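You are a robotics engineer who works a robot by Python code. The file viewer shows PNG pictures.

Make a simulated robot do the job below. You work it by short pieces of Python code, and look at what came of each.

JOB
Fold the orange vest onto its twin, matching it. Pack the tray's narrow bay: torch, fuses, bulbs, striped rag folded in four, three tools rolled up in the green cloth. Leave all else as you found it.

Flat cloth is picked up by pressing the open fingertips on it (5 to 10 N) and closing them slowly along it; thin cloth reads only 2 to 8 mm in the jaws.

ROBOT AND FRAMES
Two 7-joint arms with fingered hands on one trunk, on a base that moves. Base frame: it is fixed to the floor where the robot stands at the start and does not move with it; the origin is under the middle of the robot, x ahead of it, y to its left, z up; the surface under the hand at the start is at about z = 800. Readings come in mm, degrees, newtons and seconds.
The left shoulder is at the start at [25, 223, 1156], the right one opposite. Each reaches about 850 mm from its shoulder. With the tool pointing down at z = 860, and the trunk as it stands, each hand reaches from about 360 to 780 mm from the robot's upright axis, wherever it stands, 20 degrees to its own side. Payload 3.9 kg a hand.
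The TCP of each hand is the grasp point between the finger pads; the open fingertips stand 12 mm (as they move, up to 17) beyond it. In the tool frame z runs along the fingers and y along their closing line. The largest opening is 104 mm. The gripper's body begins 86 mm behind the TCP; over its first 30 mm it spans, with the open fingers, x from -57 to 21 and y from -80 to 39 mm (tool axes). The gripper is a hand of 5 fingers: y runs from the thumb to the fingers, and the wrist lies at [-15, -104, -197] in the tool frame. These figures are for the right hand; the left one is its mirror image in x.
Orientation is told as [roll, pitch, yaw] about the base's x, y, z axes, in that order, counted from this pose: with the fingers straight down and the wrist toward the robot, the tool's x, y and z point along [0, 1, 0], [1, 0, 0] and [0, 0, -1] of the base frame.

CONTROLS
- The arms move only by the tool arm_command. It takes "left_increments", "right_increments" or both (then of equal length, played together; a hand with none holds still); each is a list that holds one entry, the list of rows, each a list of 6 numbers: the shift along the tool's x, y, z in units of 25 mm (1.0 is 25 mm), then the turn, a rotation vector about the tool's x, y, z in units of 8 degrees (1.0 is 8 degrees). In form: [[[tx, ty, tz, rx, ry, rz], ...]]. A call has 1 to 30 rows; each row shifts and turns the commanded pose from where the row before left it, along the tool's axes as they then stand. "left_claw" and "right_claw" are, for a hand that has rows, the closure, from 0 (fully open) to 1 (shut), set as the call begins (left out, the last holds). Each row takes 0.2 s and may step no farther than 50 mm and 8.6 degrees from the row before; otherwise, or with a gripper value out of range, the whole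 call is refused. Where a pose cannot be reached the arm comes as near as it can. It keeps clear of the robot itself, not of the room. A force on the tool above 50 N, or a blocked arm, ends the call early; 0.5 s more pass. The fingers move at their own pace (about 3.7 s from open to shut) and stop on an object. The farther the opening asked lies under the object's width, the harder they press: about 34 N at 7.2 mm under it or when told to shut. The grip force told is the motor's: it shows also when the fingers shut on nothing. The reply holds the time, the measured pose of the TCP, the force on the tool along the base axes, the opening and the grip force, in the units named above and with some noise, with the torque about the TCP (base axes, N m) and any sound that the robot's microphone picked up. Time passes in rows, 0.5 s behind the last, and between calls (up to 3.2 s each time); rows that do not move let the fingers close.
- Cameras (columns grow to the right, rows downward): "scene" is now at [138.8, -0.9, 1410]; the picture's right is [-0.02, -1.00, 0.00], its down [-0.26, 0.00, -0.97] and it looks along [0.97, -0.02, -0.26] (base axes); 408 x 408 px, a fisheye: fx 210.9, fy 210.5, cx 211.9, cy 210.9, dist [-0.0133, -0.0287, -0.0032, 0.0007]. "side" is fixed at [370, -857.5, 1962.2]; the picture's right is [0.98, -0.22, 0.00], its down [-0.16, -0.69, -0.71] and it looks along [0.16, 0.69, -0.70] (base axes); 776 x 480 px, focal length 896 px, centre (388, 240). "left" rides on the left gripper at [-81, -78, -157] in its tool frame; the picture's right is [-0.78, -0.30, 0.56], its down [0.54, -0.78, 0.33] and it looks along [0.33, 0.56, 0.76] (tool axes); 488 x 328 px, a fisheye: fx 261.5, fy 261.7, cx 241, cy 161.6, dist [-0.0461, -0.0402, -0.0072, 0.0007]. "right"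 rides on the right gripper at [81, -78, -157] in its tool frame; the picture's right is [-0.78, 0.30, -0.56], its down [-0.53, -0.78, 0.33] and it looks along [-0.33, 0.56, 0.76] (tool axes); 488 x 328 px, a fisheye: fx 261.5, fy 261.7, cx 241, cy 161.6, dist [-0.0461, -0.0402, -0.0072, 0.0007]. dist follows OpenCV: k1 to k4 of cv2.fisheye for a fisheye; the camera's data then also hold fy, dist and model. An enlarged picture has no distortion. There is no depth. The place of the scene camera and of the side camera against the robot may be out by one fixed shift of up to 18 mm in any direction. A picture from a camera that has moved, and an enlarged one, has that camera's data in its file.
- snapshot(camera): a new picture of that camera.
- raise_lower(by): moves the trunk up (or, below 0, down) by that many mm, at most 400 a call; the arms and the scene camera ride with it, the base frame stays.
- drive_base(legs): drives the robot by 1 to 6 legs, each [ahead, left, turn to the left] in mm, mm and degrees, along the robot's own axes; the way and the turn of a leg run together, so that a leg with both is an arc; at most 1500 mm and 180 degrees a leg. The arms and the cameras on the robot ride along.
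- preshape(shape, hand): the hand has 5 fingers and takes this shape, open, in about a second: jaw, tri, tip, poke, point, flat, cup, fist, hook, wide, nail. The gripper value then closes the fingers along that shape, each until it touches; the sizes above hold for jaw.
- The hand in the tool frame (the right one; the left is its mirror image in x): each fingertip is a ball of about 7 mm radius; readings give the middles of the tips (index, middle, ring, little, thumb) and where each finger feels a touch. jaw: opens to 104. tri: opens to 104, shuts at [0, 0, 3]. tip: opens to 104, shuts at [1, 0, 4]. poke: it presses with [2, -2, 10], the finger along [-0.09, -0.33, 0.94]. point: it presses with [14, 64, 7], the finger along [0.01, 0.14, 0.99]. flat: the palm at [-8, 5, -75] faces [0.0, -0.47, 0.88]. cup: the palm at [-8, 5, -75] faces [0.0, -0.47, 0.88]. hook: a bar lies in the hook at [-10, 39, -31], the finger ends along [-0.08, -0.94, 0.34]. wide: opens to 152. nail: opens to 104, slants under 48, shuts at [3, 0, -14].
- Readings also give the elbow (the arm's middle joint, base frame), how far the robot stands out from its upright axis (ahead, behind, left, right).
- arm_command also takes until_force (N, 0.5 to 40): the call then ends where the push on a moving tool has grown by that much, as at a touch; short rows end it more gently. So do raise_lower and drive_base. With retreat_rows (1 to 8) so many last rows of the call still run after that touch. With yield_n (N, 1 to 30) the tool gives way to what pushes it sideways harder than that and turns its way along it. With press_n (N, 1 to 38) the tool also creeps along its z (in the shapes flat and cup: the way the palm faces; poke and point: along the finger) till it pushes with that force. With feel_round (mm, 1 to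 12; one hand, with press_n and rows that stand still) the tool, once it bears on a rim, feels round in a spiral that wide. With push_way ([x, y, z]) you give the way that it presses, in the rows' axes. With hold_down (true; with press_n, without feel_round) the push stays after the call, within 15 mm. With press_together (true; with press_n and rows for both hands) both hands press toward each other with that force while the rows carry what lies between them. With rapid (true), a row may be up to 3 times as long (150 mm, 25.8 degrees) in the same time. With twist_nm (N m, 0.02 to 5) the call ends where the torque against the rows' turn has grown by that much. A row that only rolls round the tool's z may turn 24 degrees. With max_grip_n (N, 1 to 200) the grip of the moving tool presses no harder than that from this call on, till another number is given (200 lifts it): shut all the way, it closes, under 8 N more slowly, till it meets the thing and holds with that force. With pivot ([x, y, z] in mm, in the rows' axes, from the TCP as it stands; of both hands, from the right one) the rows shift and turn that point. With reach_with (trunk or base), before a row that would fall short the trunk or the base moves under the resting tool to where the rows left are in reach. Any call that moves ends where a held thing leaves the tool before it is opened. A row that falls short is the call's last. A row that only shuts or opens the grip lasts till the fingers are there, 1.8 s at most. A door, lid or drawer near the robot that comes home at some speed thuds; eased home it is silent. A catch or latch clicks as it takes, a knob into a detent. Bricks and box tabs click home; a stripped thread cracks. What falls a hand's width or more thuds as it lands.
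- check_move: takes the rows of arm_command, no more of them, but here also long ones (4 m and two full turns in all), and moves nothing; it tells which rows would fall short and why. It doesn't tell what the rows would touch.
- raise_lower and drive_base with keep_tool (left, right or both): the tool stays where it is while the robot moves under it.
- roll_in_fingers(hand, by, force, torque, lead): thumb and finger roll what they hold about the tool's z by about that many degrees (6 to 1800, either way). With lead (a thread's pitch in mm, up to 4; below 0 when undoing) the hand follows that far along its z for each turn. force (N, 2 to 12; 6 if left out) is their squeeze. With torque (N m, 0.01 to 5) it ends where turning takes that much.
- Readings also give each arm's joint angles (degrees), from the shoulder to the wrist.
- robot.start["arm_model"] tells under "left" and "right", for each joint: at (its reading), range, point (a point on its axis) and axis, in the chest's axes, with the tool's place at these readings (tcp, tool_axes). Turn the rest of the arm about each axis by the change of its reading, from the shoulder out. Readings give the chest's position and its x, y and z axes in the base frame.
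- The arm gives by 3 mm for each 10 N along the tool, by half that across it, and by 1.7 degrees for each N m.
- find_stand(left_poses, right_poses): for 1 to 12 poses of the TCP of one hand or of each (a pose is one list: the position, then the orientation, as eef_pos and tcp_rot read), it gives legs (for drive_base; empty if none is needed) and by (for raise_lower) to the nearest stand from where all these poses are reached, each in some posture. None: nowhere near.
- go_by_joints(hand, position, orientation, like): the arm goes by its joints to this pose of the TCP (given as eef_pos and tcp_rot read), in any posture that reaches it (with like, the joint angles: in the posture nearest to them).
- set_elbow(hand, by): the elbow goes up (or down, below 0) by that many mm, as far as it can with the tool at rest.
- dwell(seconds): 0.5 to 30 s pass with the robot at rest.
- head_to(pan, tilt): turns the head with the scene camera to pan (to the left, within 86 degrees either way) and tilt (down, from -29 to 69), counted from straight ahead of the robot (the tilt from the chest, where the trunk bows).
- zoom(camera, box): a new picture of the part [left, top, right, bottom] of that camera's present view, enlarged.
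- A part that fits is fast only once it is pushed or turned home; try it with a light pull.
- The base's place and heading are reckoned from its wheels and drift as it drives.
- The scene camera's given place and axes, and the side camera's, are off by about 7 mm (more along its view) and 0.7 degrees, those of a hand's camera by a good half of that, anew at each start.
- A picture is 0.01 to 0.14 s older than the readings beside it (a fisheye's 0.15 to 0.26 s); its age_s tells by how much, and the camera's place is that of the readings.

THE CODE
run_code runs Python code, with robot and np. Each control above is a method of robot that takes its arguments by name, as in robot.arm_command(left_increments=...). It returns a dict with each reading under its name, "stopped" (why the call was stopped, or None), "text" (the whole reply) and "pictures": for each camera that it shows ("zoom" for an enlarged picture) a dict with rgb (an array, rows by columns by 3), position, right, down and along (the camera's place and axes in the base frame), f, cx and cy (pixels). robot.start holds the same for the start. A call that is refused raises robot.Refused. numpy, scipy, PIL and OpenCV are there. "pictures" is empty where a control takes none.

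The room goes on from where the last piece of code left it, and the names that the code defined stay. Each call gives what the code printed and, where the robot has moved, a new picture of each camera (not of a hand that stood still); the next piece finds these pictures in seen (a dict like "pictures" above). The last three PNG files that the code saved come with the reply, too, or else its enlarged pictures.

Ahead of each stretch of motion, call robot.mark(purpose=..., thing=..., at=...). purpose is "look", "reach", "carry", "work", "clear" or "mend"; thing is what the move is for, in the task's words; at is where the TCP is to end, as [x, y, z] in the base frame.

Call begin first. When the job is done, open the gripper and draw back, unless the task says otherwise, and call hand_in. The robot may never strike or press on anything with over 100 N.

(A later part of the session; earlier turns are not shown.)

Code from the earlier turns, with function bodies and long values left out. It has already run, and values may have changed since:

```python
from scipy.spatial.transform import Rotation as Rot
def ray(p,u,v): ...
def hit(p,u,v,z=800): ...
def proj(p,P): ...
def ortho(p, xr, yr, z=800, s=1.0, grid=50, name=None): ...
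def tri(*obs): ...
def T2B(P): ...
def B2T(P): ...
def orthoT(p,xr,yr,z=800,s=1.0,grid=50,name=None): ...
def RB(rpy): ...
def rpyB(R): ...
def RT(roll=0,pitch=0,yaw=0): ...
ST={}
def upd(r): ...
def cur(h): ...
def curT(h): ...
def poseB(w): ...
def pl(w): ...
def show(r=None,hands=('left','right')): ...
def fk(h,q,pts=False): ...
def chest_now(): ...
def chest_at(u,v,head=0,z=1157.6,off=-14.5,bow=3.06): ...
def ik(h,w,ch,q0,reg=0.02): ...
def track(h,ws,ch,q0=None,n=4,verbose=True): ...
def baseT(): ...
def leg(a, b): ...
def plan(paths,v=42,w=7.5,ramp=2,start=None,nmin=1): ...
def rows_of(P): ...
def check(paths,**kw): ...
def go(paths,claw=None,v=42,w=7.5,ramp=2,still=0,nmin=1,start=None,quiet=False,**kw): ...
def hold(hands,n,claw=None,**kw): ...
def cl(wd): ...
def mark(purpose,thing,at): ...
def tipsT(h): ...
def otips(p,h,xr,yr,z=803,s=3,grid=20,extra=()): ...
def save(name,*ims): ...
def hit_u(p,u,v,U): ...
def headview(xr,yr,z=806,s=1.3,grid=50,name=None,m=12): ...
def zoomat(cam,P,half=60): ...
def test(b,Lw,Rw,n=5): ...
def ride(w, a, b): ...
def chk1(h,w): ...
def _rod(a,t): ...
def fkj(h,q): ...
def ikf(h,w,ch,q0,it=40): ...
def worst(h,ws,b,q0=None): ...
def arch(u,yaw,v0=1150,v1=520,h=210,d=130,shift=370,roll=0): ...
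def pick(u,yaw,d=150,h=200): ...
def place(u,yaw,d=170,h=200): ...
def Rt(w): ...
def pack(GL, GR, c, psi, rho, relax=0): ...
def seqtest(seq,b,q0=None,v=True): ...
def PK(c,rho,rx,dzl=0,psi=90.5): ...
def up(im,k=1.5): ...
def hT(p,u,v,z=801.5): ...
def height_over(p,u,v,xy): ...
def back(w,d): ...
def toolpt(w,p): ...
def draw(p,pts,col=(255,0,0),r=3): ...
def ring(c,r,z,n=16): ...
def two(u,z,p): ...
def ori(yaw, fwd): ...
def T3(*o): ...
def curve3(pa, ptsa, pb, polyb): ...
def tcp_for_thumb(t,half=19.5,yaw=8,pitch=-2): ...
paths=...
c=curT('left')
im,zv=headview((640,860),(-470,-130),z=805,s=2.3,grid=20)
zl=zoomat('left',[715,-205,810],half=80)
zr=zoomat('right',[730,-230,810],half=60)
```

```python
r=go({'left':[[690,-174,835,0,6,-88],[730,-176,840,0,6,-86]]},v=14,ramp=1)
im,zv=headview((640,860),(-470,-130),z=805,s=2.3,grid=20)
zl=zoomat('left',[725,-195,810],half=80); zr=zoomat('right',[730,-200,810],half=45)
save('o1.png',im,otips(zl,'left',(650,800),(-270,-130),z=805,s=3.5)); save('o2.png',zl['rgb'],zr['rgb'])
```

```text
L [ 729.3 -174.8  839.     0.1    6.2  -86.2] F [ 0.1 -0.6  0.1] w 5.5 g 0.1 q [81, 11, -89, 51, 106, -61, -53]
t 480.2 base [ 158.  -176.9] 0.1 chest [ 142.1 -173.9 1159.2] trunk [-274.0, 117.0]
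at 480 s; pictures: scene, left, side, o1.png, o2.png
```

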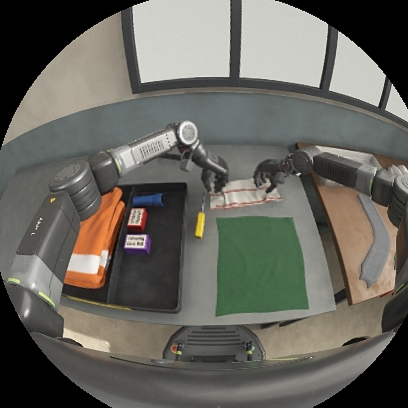

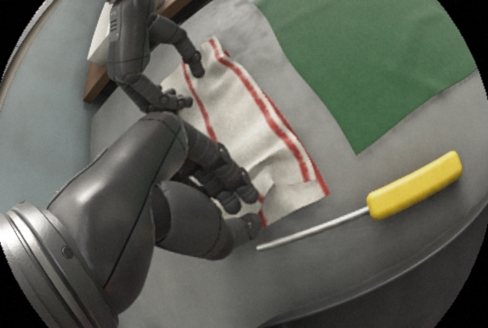

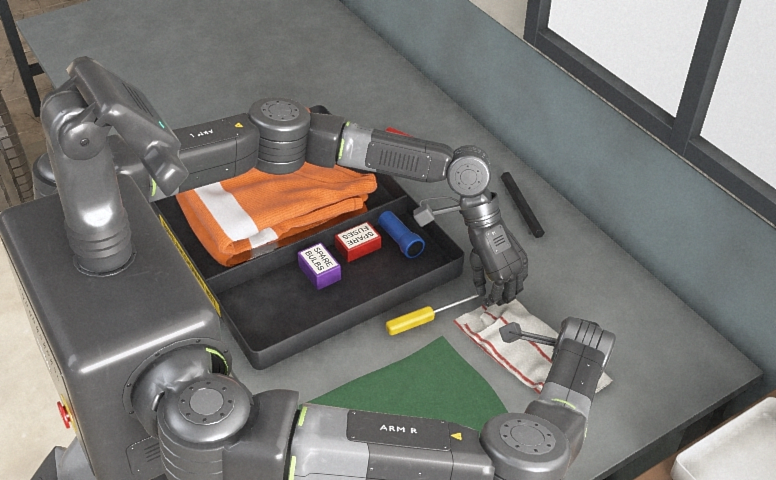

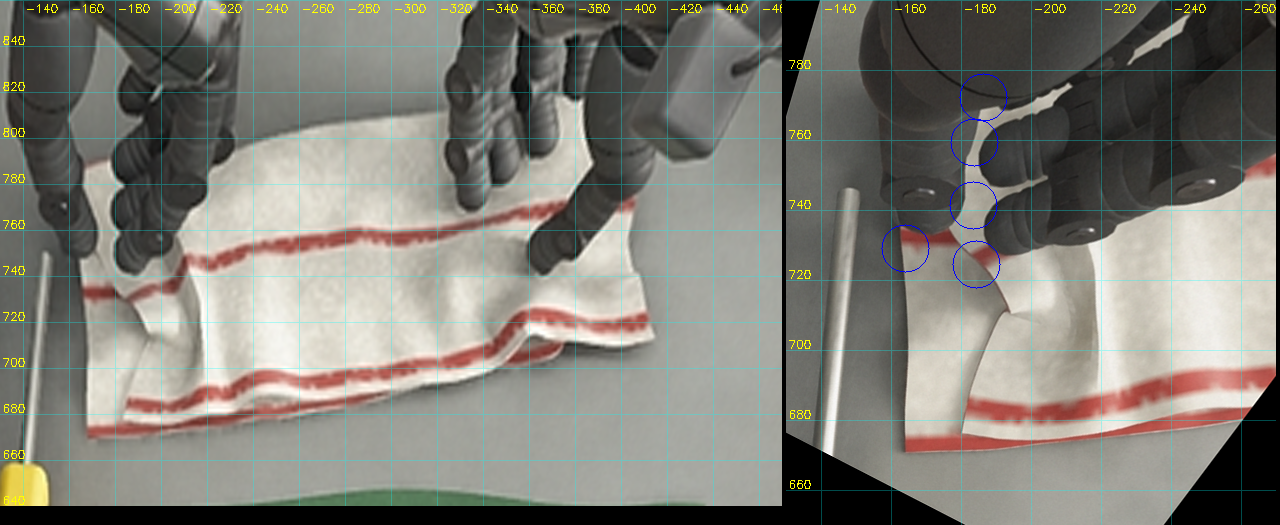

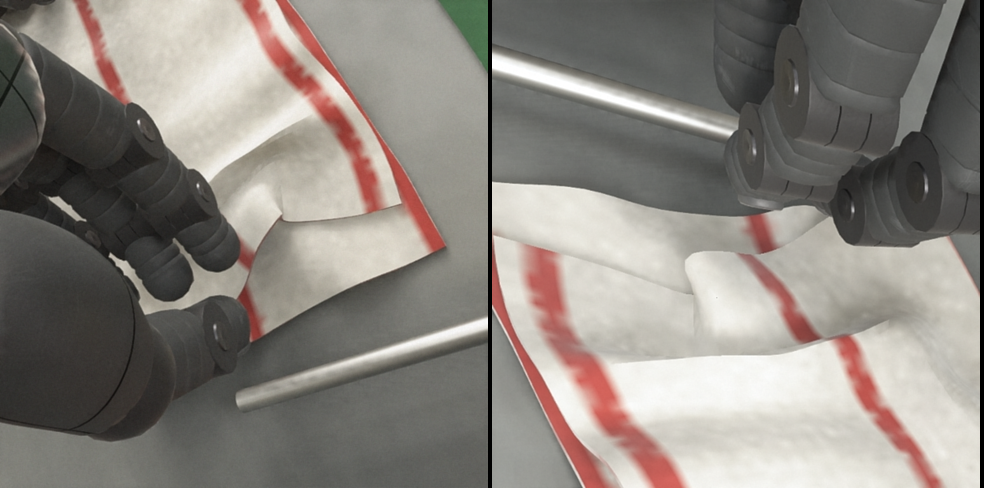

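```python
r=go({'left':[[716,-190,826,0,6,-86],[715,-191,816,0,6,-86]]},v=9,ramp=0,quiet=True)
r=hold(['left'],4,press_n=3)
c=curT('left')
r=go({'left':[[c[0]-2,c[1]+26,c[2],0,6,-86]]},v=5,ramp=1,press_n=2.5); print(tipsT('left')[[0,1,4]])
mark('reach','striped rag',[760,-392,830])
paths={'left':[[713,-165,850,0,4,-84],[680,-110,910,0,-5,-55],[665,-70,930,0,-8,-40]],
       'right':[[758,-352,845,0,-1,44],[738,-380,860,0,0,72],[720,-398,855,0,-2,94]]}
check(paths,v=30)
r=go(paths,claw={'right':cl(40),'left':cl(20)},v=30)
r=upd(robot.drive_base(legs=[[42,0,0]])); show(r)
im,zv=headview((640,860),(-470,-130),z=805,s=2.3,grid=20)
zr=zoomat('right',[760,-380,805],half=85); zl=zoomat('left',[745,-280,805],half=70)
save('o1.png',im,otips(zr,'right',(660,850),(-460,-300),z=805,s=2.7)); save('o2.png',zl['rgb'],zr['rgb'])
```

```text
L [ 715.1 -191.8  813.1    0.1    5.7  -85.7] F [ 0.7 -0.5  3. ] w 5.5 g 0.1 q [79, 10, -91, 54, 105, -57, -50]
t 482.5 base [ 158.  -176.9] 0.1 chest [ 141.9 -173.9 1158.9] trunk [-274.0, 117.0]
L [ 713.2 -166.1  814.2    0.     6.1  -86.2] F [ 0.5 -2.2  2.6] w 5.3 g 0.0 q [79, 14, -91, 57, 105, -58, -51]
t 484.3 base [ 158.  -176.9] 0.1 chest [ 141.9 -173.9 1158.8] trunk [-274.0, 117.0]
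[[ 707.4 -176.7  809.2]
 [ 725.2 -174.9  809. ]
 [ 712.9 -155.3  812.6]]
11 rows; every row is in reach
left fingertips at the last pose, as now bent (base frame): [[661.0, 136.0, 926.0], [666.0, 152.0, 926.0], [673.0, 167.0, 930.0], [678.0, 180.0, 942.0], [643.0, 149.0, 924.0]]
right fingertips at the last pose, as now bent (base frame): [[796.0, -135.0, 847.0], [812.0, -128.0, 847.0], [829.0, -126.0, 851.0], [843.0, -119.0, 863.0], [817.0, -168.0, 848.0]]
L [665.3 -68.9 929.1   0.   -8.  -39.7] F [ 0.5 -0.5  0.1] w 20.0 g 0.1 q [90, 48, -94, 110, 63, -44, 32]
R [ 720.  -399.2  850.8    0.1   -2.    94. ] F [ 0.2 -0.3  0.4] w 36.8 g 0.1 q [80, 36, -87, 53, 124, -74, -86]
t 487.9 base [ 158.  -176.9] 0.1 chest [ 142.3 -173.1 1159.5] trunk [-274.0, 117.0]
L [706.8 -69.4 928.7   0.   -8.  -39.7] F [ 0.1 -0.1 -0.3] w 20.0 g 0.0 q [89, 48, -94, 110, 63, -44, 33]
R [ 761.5 -399.1  850.9    0.1   -2.    94. ] F [ 0.3 -0.3  0.1] w 36.8 g 0.0 q [80, 37, -87, 53, 124, -74, -86]
t 489.5 base [ 199.4 -171. ] -0.2 chest [ 184.5 -173.2 1159.5] trunk [-274.0, 117.0]
at 490 s; pictures: scene, right, left, side, o1.png, o2.png
```

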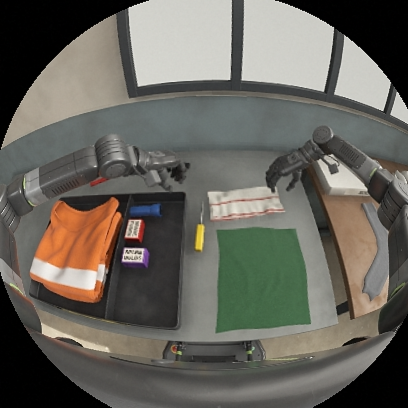

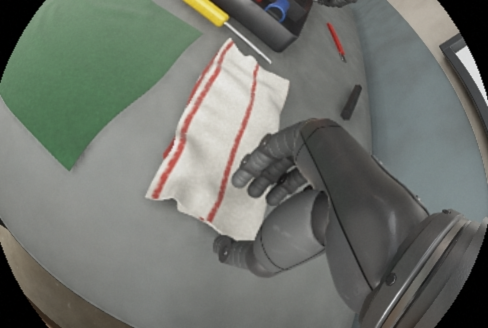

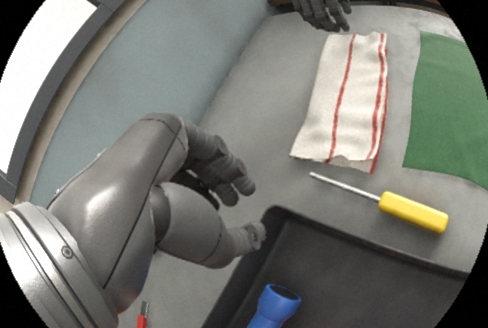

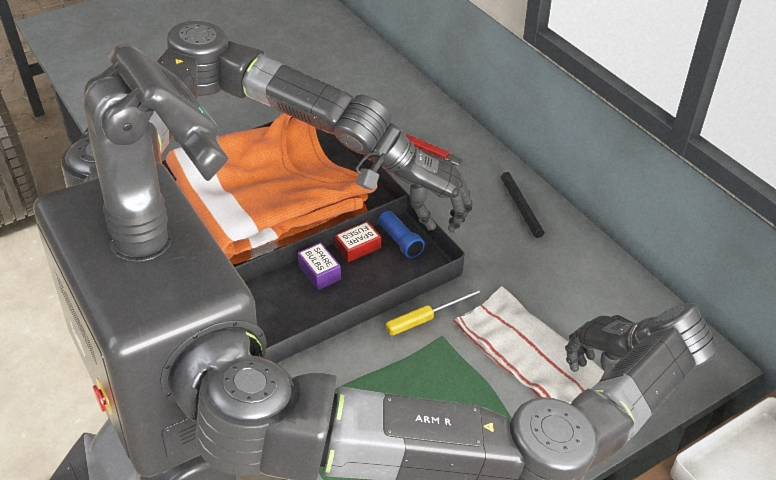

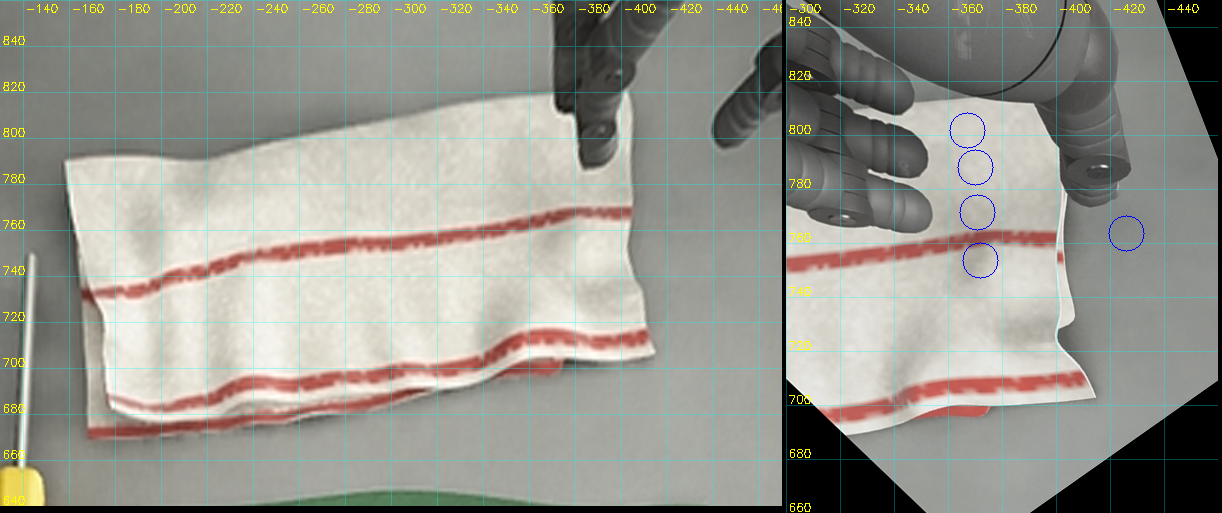

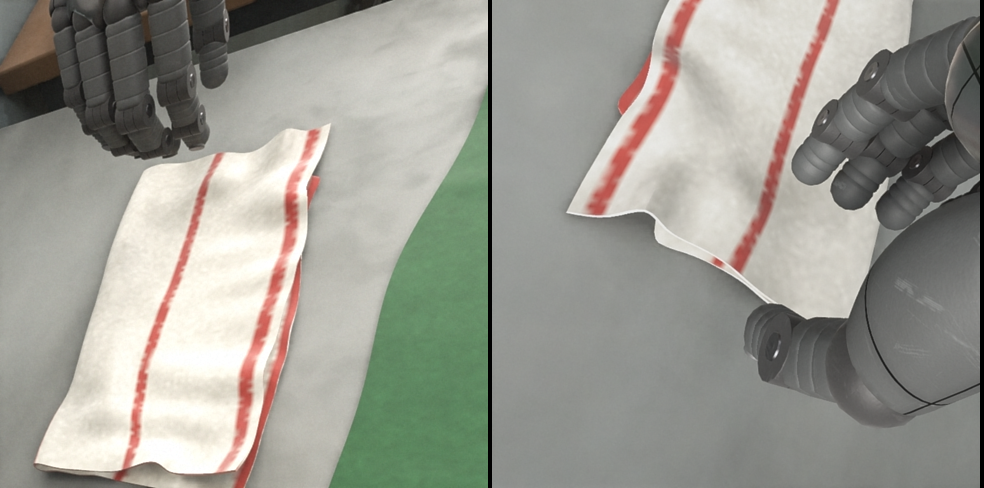

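```python
def loady(h,M0,F0):
    # where along the closing line the load acts (mm, + toward the fingers) and how large it is
    p,R=cur(h); M=np.array(ST[h+'_moment'])-M0; F=np.array(ST[h+'_wrist_force'])-F0
    Mt=R.T@M; Ft=R.T@F
    return 1000*(Mt[0]+0.011*Ft[1])/min(Ft[2],-1), -Ft[2]
def qhold(h,n,**kw):
    r=upd(robot.arm_command(**{h+'_increments':[[[0.]*6]*n]},**kw)); return r
def level(h,M0,F0,press,span,tol=7,it=4):
    for i in range(it):
        y,f=loady(h,M0,F0); print('  pitch %.1f z %.1f load at %.0f mm, %.1f N'%(curT(h)[4],curT(h)[2],y,f),'tips',np.round(tipsT(h)[[0,1,4],2],1))
        if abs(y)<tol: return True
        dp=-np.sign(y)*np.degrees(0.7/span)*min(1.3,abs(y)/(span/2)+0.3)   # load on fingers -> pitch more negative
        s_=1 if True else -1
        c=curT(h); R0_=RT(*c[3:]); c2=c.copy(); c2[4]+=dp; rv=Rot.from_matrix(R0_.T@RT(*c2[3:])).as_rotvec(degrees=True)/8
        upd(robot.arm_command(**{h+'_increments':[[[0,0,0]+[float(x) for x in rv],[0.]*6]]},press_n=press))
    y,f=loady(h,M0,F0); print('  pitch %.1f load at %.0f mm, %.1f N'%(curT(h)[4],y,f)); return abs(y)<tol
W=[[756,-388,834,0,-3,96],[755.5,-387,820,0,-3,96]]
r=go({'right':W},claw={'right':cl(33)},v=12,ramp=1,still=2)
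M0=np.array(ST['right_moment']); F0=np.array(ST['right_wrist_force']); print(M0,F0)
r=hold(['right'],5,press_n=10); print(tipsT('right')); print(ST['right_moment'],loady('right',M0,F0))
zr=zoomat('right',[756,-387,806],half=60)
save('o1.png',up(zr['rgb'],1.3))
```

```text
R [ 756.  -387.   819.8    0.1   -3.    96. ] F [0.1 0.1 0.4] w 33.8 g 0.1 q [77, 34, -86, 51, 124, -74, -90]
t 490.8 base [ 199.3 -171. ] -0.2 chest [ 184.5 -173.  1159.5] trunk [-274.0, 117.0]
[-0.1 -0.   0. ] [0.1 0.1 0.4]
R [ 756.6 -385.8  813.6   -0.1   -2.7   96. ] F [-0.8 -1.2 12.2] w 33.4 g 0.0 q [76, 34, -86, 50, 124, -73, -91]
t 492.0 base [ 199.3 -171. ] -0.2 chest [ 182.9 -172.6 1159.6] trunk [-274.0, 117.0]
[[ 747.8 -362.8  810.1]
 [ 765.  -361.7  810. ]
 [ 782.6 -359.2  814.9]
 [ 797.5 -356.   827.4]
 [ 758.6 -410.   809.6]]
[-0.35, -0.11, -0.03] (np.float64(-25.99992489785721), np.float64(11.84329244868768))
at 492 s; pictures: scene, right, side, o1.png
```

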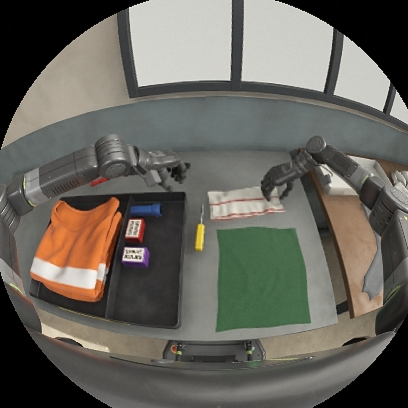

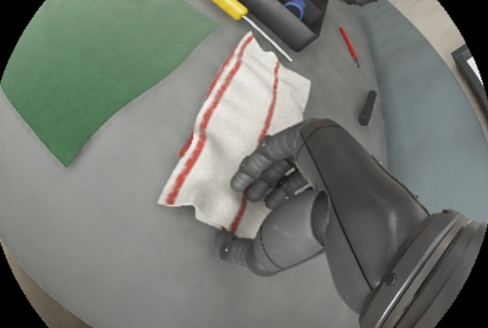

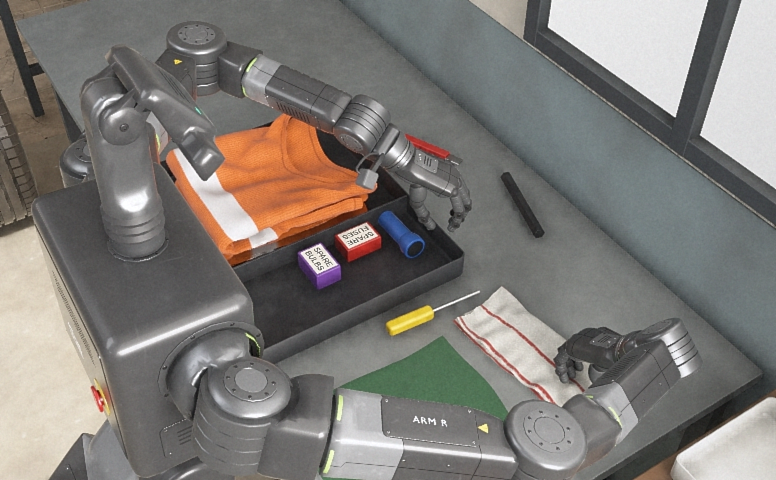

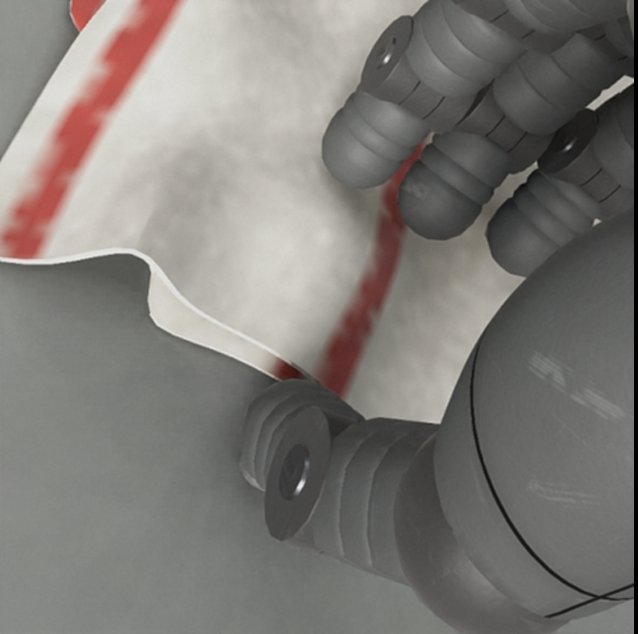

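```python
ok=level('right',M0,F0,10,48,it=5); print(ok); show(hands=['right'])
```

```text
pitch -2.7 z 813.6 load at -26 mm, 11.8 N tips [810.1 810.  809.6]
  pitch -1.7 z 813.3 load at -25 mm, 9.0 N tips [809.4 809.3 809.7]
  pitch -0.6 z 812.6 load at -5 mm, 8.4 N tips [810.3 808.2 809.6]
True
R [ 756.1 -384.6  812.6   -0.1   -0.6   95.7] F [-0.5 -0.3  8.8] w 34.0 g 0.0 q [77, 34, -87, 52, 122, -72, -88]
t 493.2 base [ 199.3 -171. ] -0.2 chest [ 183.5 -172.4 1159.5] trunk [-274.0, 117.0]
at 493 s; pictures: scene, side
```

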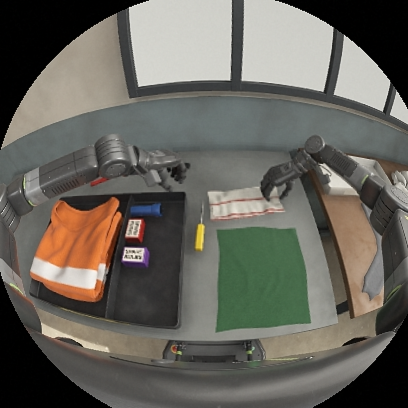

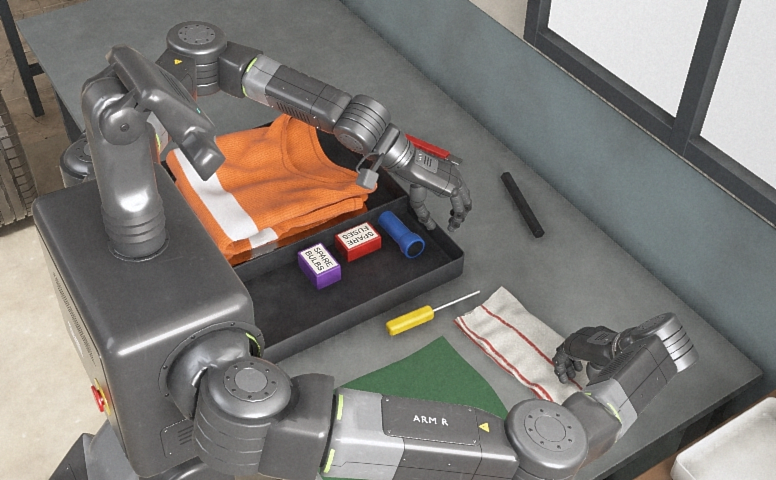

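```python
r=hold(['right'],3,claw={'right':cl(19)},press_n=10)
ok=level('right',M0,F0,10,34,it=3); print(ok)
zr=zoomat('right',[756,-385,808],half=60); zh=zoomat('scene',[745,-375,810],half=16)
save('o1.png',up(zr['rgb'],1.3),up(zh['rgb'],1.5))
```

```text
R [ 756.9 -383.9  811.9   -0.2   -1.    95.8] F [-0.2  1.4 11.5] w 9.2 g 1.0 q [76, 34, -86, 51, 122, -72, -89]
t 495.6 base [ 199.3 -171. ] -0.2 chest [ 183.1 -172.2 1159.5] trunk [-274.0, 117.0]
  pitch -1.0 z 811.9 load at 6 mm, 11.1 N tips [809.4 809.5 809.7]
True
at 496 s; pictures: scene, right, side, o1.png
```

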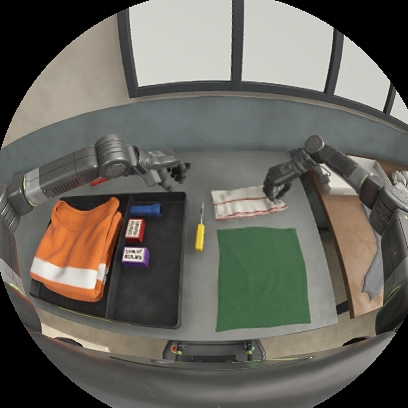

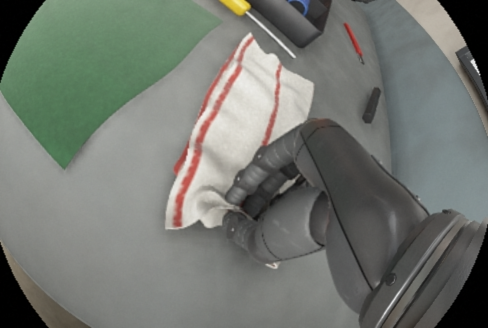

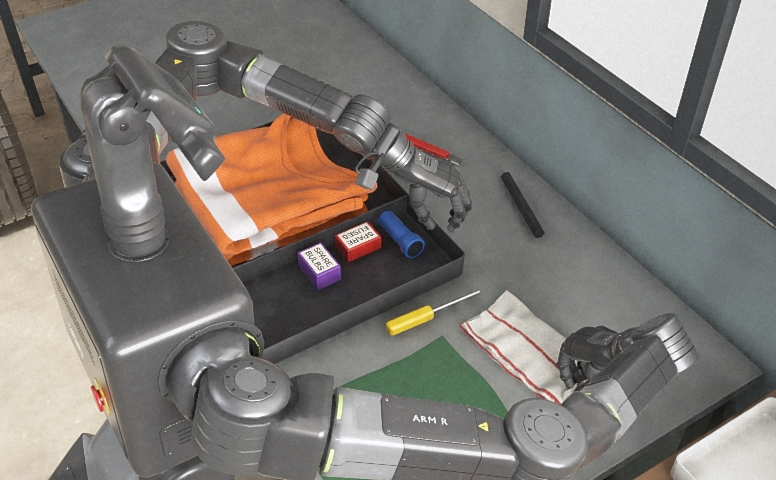

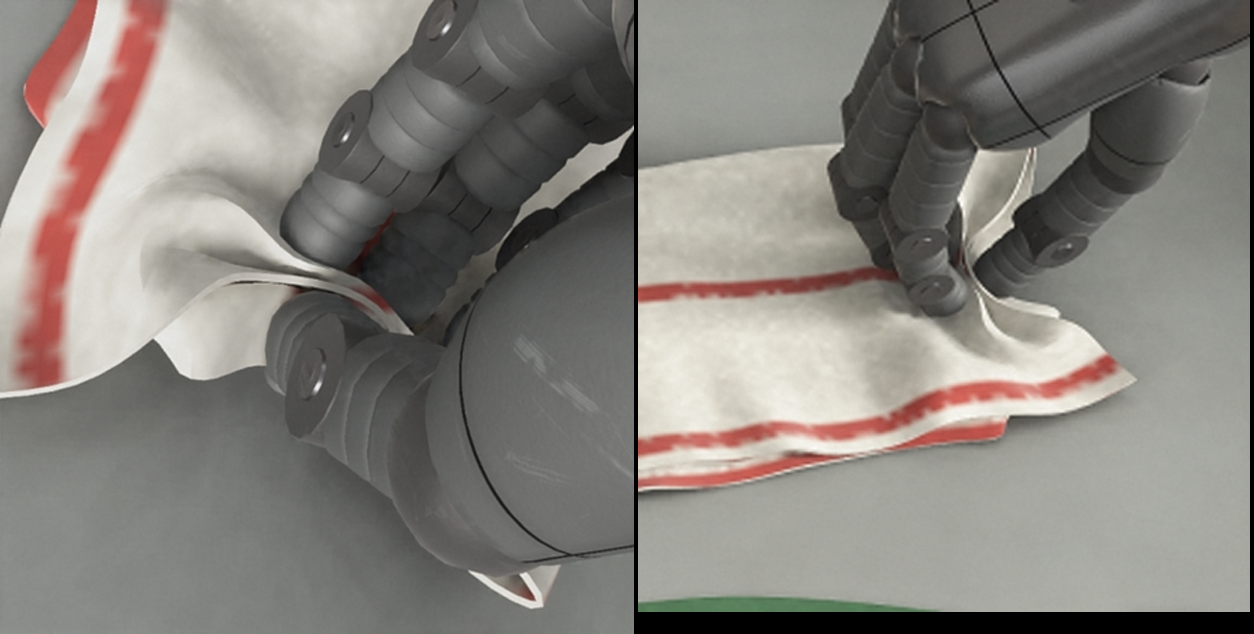

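```python
r=hold(['right'],4,claw={'right':1},press_n=7); print(ST['right_fingertips'])
mark('work','striped rag',[735,-200,818])
r=go({'right':[[756,-381,845,0,0,96],[753,-355,885,0,4,96]]},v=16,ramp=1); print(ST['right_fingertips'])
im,zv=headview((640,860),(-470,-130),z=805,s=2.3,grid=20)
zr=zoomat('right',[752,-355,860],half=90); zl=zoomat('left',[745,-300,830],half=70)
save('o1.png',im,up(zv['rgb'],1.2)); save('o2.png',zl['rgb'],zr['rgb'])
```

```text
R [ 756.2 -384.9  812.3   -0.1   -0.9   95.8] F [-0.8  0.6  7.2] w 2.5 g 34.1 q [76, 34, -86, 51, 122, -72, -89]
t 497.7 base [ 199.3 -171. ] -0.2 chest [ 183.5 -172.6 1159.5] trunk [-274.0, 117.0]
[[6.5, 7.6, 2.2], [-12.3, 6.1, 3.7], [-28.2, 3.3, 0.1], [-42.8, 5.2, -11.9], [-0.9, -3.5, 0.9]]
R [ 752.7 -355.6  881.2    0.1    4.1   96.1] F [ 0.  -0.2  0.1] w 0.5 g 34.0 q [85, 35, -89, 62, 118, -73, -75]
t 499.7 base [ 199.3 -171. ] -0.2 chest [ 184.4 -172.6 1159.9] trunk [-274.0, 117.0]
[[7.3, 8.9, 3.9], [-13.0, 6.5, 4.5], [-28.0, 2.0, -0.1], [-41.8, 3.1, -11.6], [-1.5, -1.7, -0.3]]
at 500 s; pictures: scene, right, side, o1.png, o2.png
```

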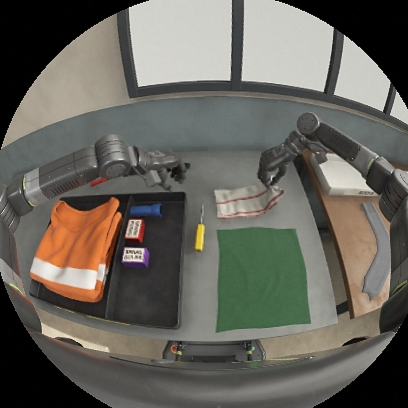

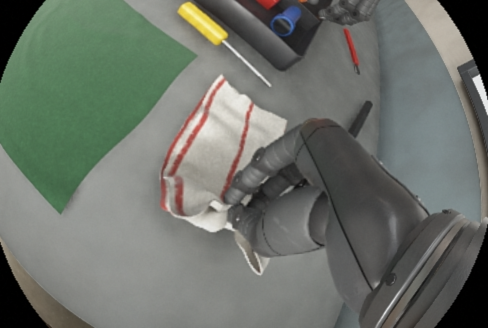

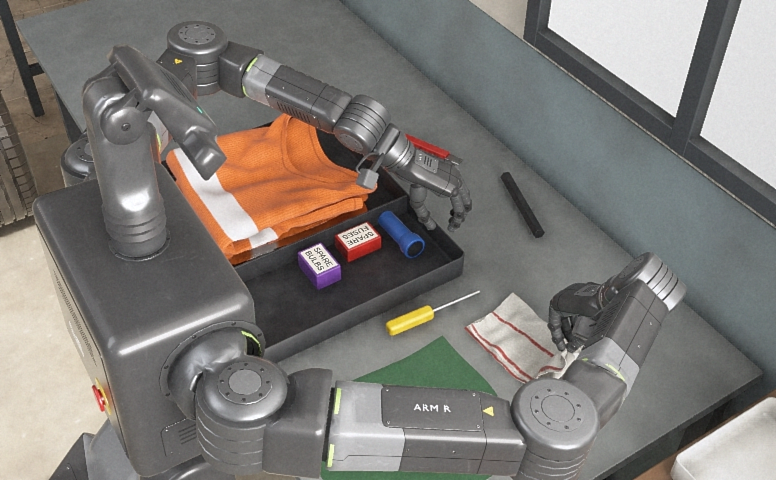

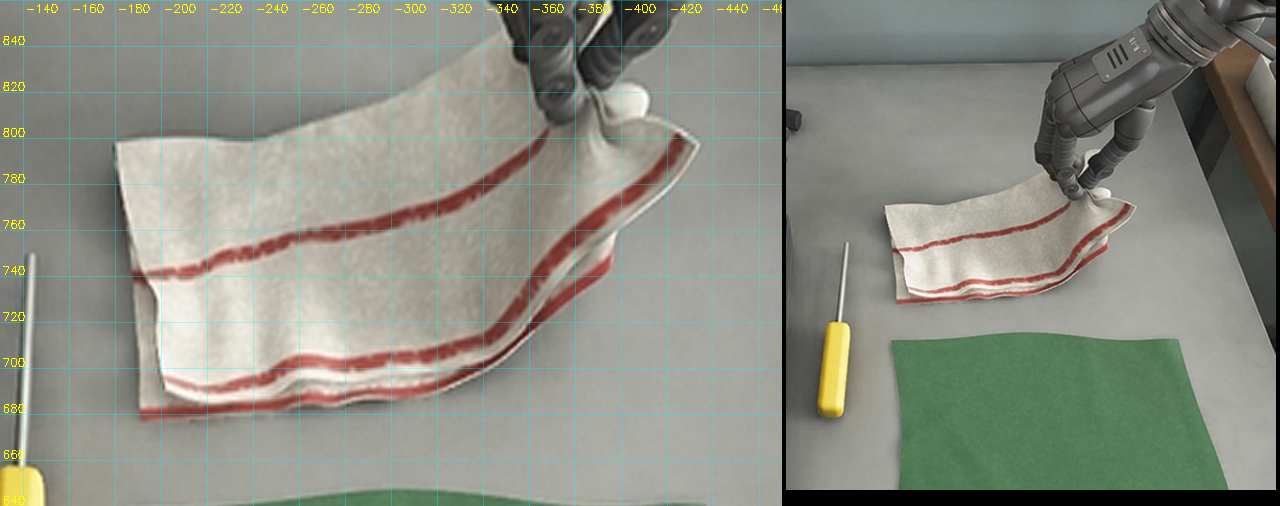

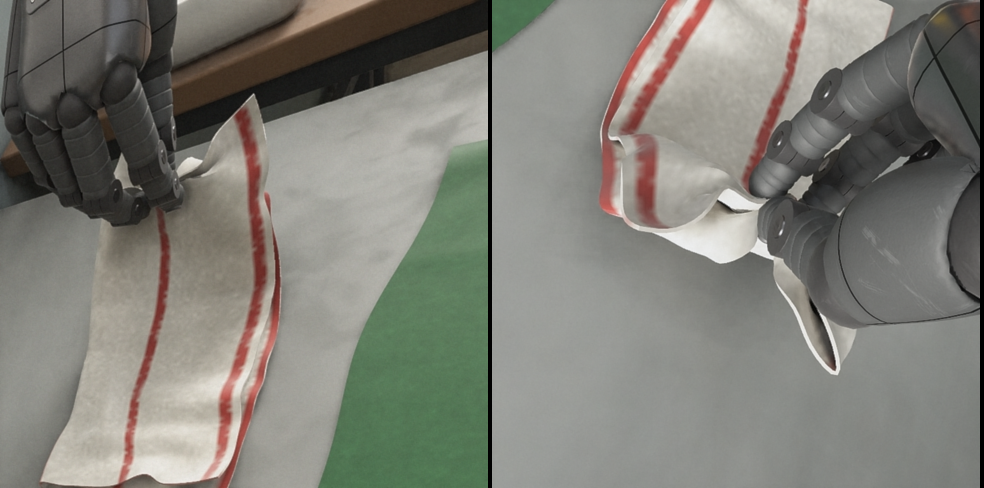

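```python
paths={'right':[[748,-305,899,0,14,96],[743,-250,880,0,26,96],[740,-218,846,0,34,96]],
       'left':[[700,-45,938,0,-8,-42],[692,-15,945,0,-8,-45],[685,10,950,0,-8,-48]]}
rr=check(paths,v=16,w=4)
if 'every row is in reach' in rr['text']:
    r=go(paths,v=16,w=4)
    im,zv=headview((640,860),(-400,-130),z=805,s=2.6,grid=20)
    zr=zoomat('right',[740,-235,825],half=100); zl=zoomat('left',[745,-240,820],half=40); sd=zoomat('side',[745,-250,825],half=40)
    save('o1.png',im,up(zv['rgb'],1.2)); save('o2.png',zl['rgb'],zr['rgb']); save('o3.png',sd['rgb'])
```

```text
13 rows; every row is in reach
left fingertips at the last pose, as now bent (base frame): [[659.0, 213.0, 949.0], [667.0, 228.0, 949.0], [676.0, 242.0, 953.0], [683.0, 254.0, 965.0], [632.0, 235.0, 945.0]]
right fingertips at the last pose, as now bent (base frame): [[762.0, 30.0, 837.0], [781.0, 36.0, 839.0], [795.0, 41.0, 844.0], [805.0, 54.0, 854.0], [772.0, 27.0, 847.0]]
R [ 739.9 -217.3  845.2    0.1   34.    96.1] F [-0.5 -1.1  0. ] w 0.5 g 34.9 q [90, 6, -104, 57, 97, -74, -46]
L [685.1  10.3 950.5  -0.1  -7.8 -47.8] F [ 0.3 -0.5  0.2] w 20.0 g 0.0 q [91, 62, -92, 111, 87, -42, 2]
t 503.4 base [ 199.3 -171. ] -0.2 chest [ 184.3 -171.1 1160.1] trunk [-274.0, 117.0]
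at 503 s; pictures: scene, right, left, side, o1.png, o2.png, o3.png
```

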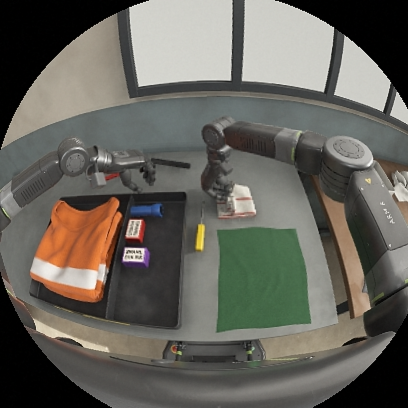

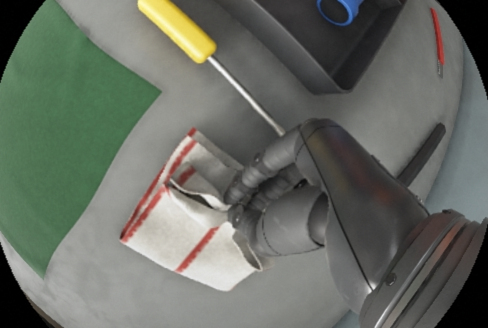

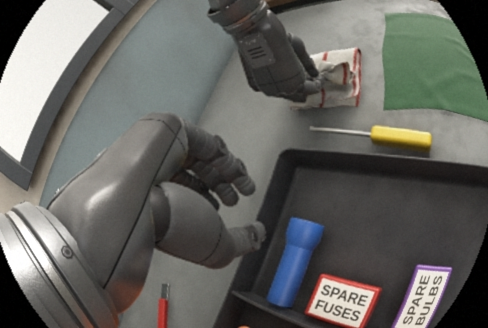

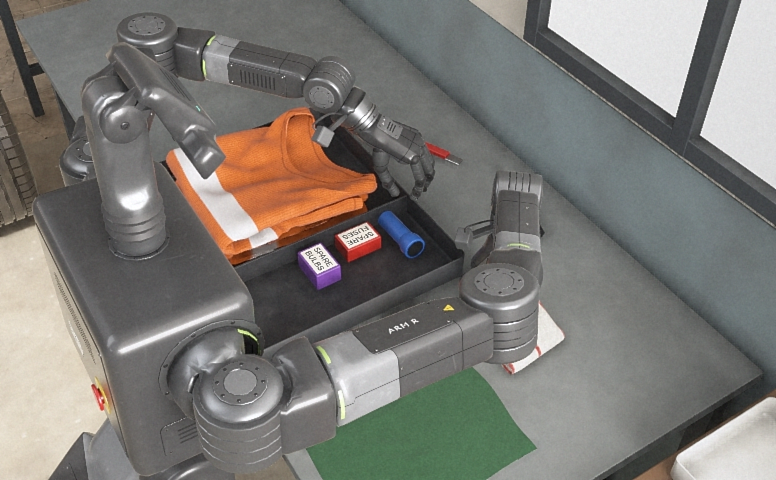

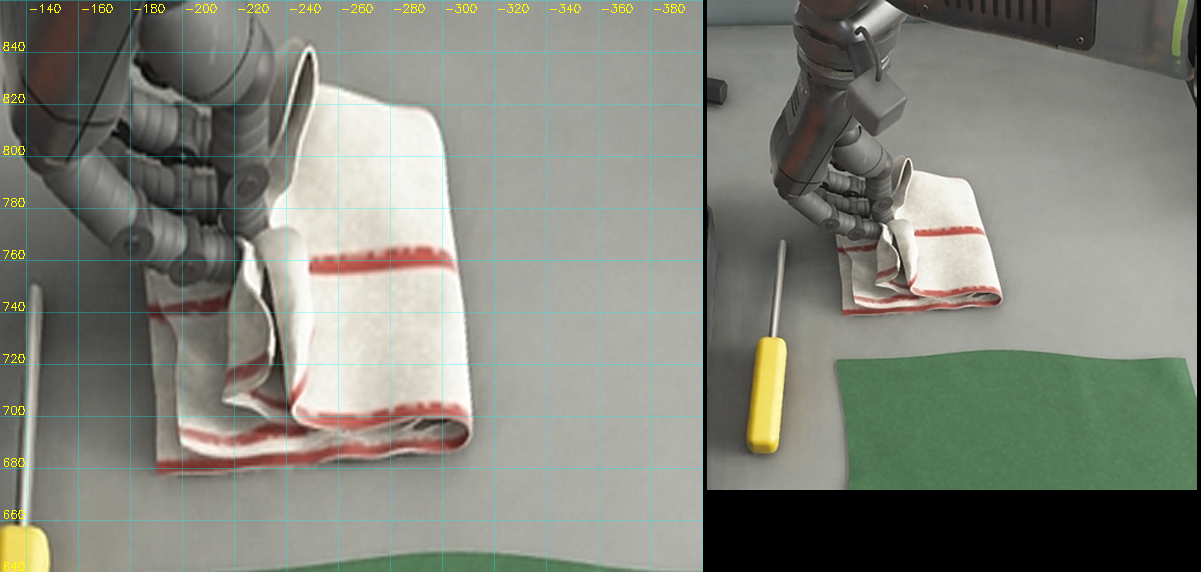

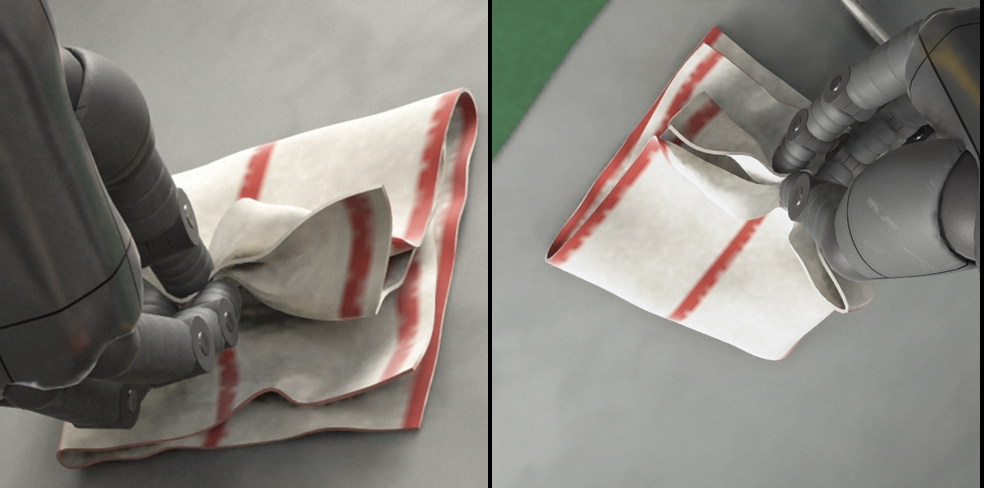

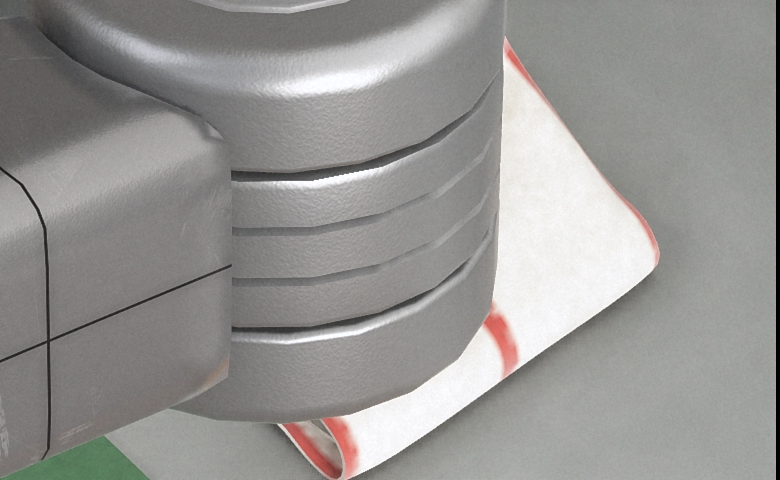

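```python
r=go({'right':[[738,-206,826,0,34,96]]},v=9,ramp=0); print(tipsT('right')[[0,1,4]])
W=[[737,-198,830,0,20,96],[736,-188,826,0,0,96],[735,-180,820,0,-10,96]]
check({'right':W})
r=go({'right':W},claw={'right':cl(14)},v=6,w=4.5,ramp=0); print(tipsT('right')[[0,1,4]])
im,zv=headview((640,860),(-400,-130),z=805,s=2.6,grid=20)
zr=zoomat('right',[740,-225,815],half=100); zl=zoomat('left',[745,-230,815],half=40)
save('o1.png',im,up(zv['rgb'],1.2)); save('o2.png',zl['rgb'],zr['rgb'])
```

```text
R [ 738.2 -206.3  826.1    0.2   34.    96. ] F [-0.4 -1.   0.1] w 0.5 g 33.9 q [88, 4, -106, 54, 98, -72, -46]
t 504.4 base [ 199.3 -171. ] -0.2 chest [ 184.4 -171.  1160.3] trunk [-274.0, 117.0]
[[ 730.4 -201.9  817.9]
 [ 750.8 -202.1  818.7]
 [ 739.9 -207.2  826.6]]
8 rows; every row is in reach
right fingertips at the last pose, as now bent (base frame): [[744.0, 68.0, 818.0], [763.0, 73.0, 817.0], [779.0, 75.0, 821.0], [792.0, 80.0, 833.0], [755.0, 61.0, 820.0]]
R [ 734.6 -180.5  820.7   -0.2  -10.    96.1] F [ 0.4 -0.1  0.9] w 14.5 g 0.0 q [73, 20, -82, 59, 118, -60, -73]
t 507.0 base [ 199.3 -171. ] -0.2 chest [ 184.6 -172.  1158.6] trunk [-274.0, 117.0]
[[ 727.5 -167.1  819.3]
 [ 744.6 -164.6  819.2]
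 [ 736.4 -194.5  815. ]]
at 507 s; pictures: scene, right, side, o1.png, o2.png
```

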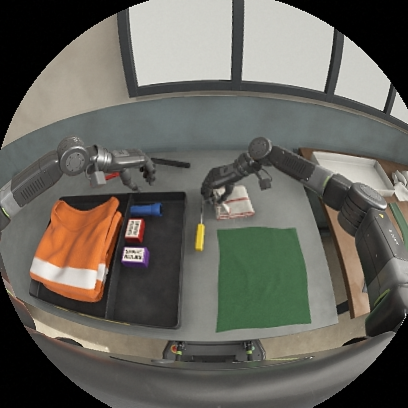

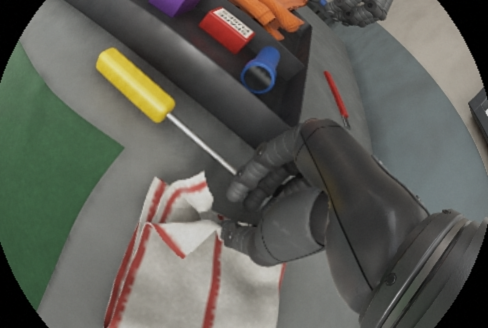

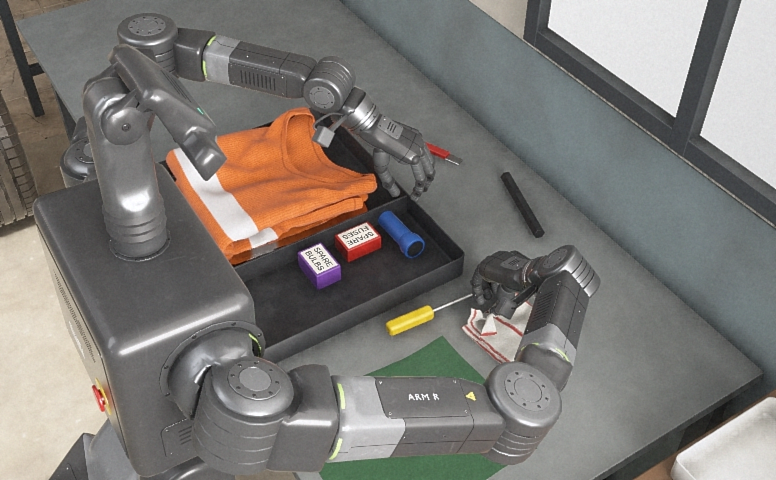

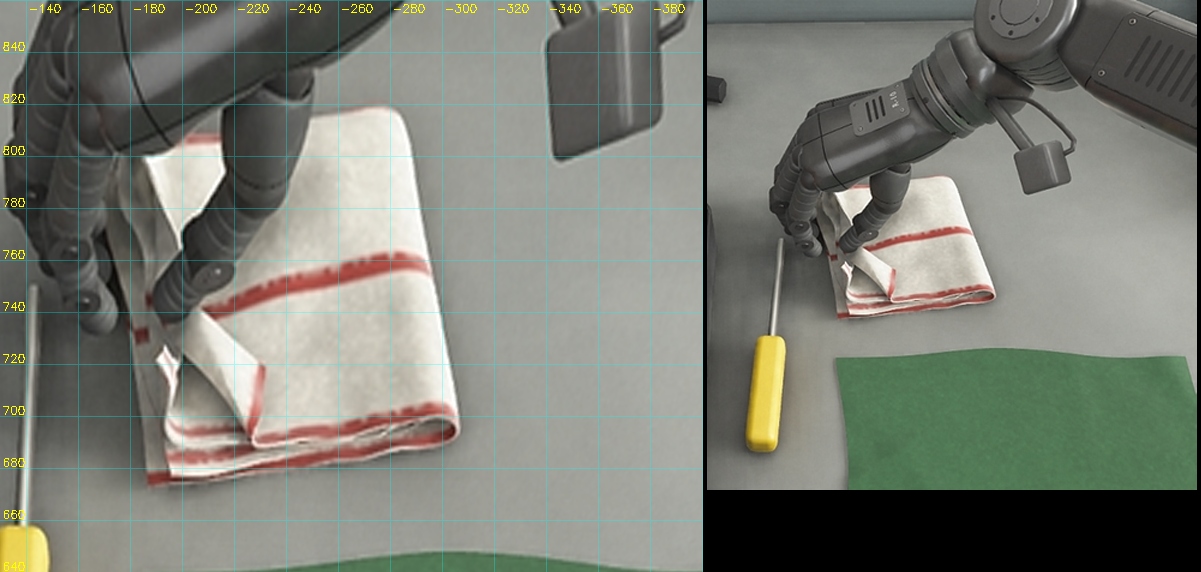

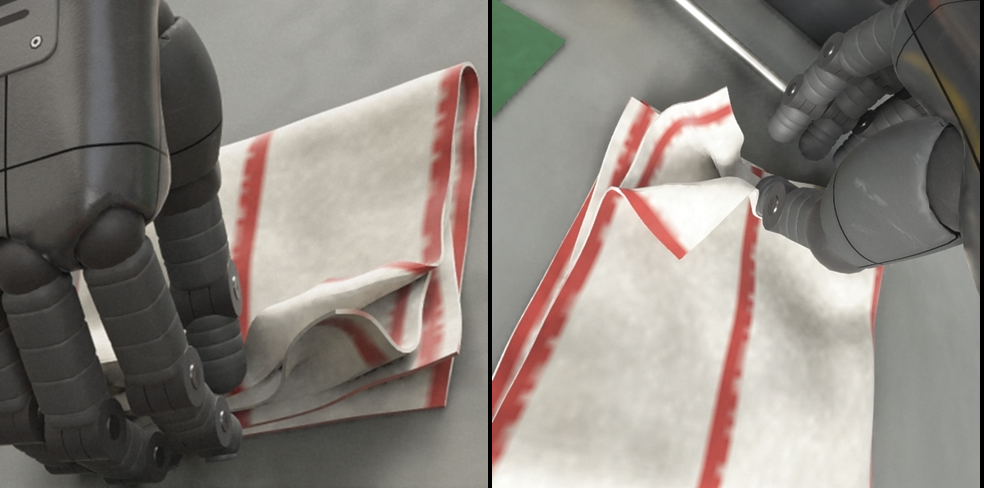

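```python
zh=zoomat('scene',[720,-215,812],half=14); zr=zoomat('right',[715,-215,812],half=55); zl=zoomat('left',[715,-215,812],half=22); sd=zoomat('side',[715,-215,812],half=25)
save('o1.png',up(zh['rgb'],1.5),up(zr['rgb'],1.5)); save('o2.png',up(zl['rgb'],1.5),sd['rgb'])
```

```text
at 507 s; pictures: o1.png, o2.png
```

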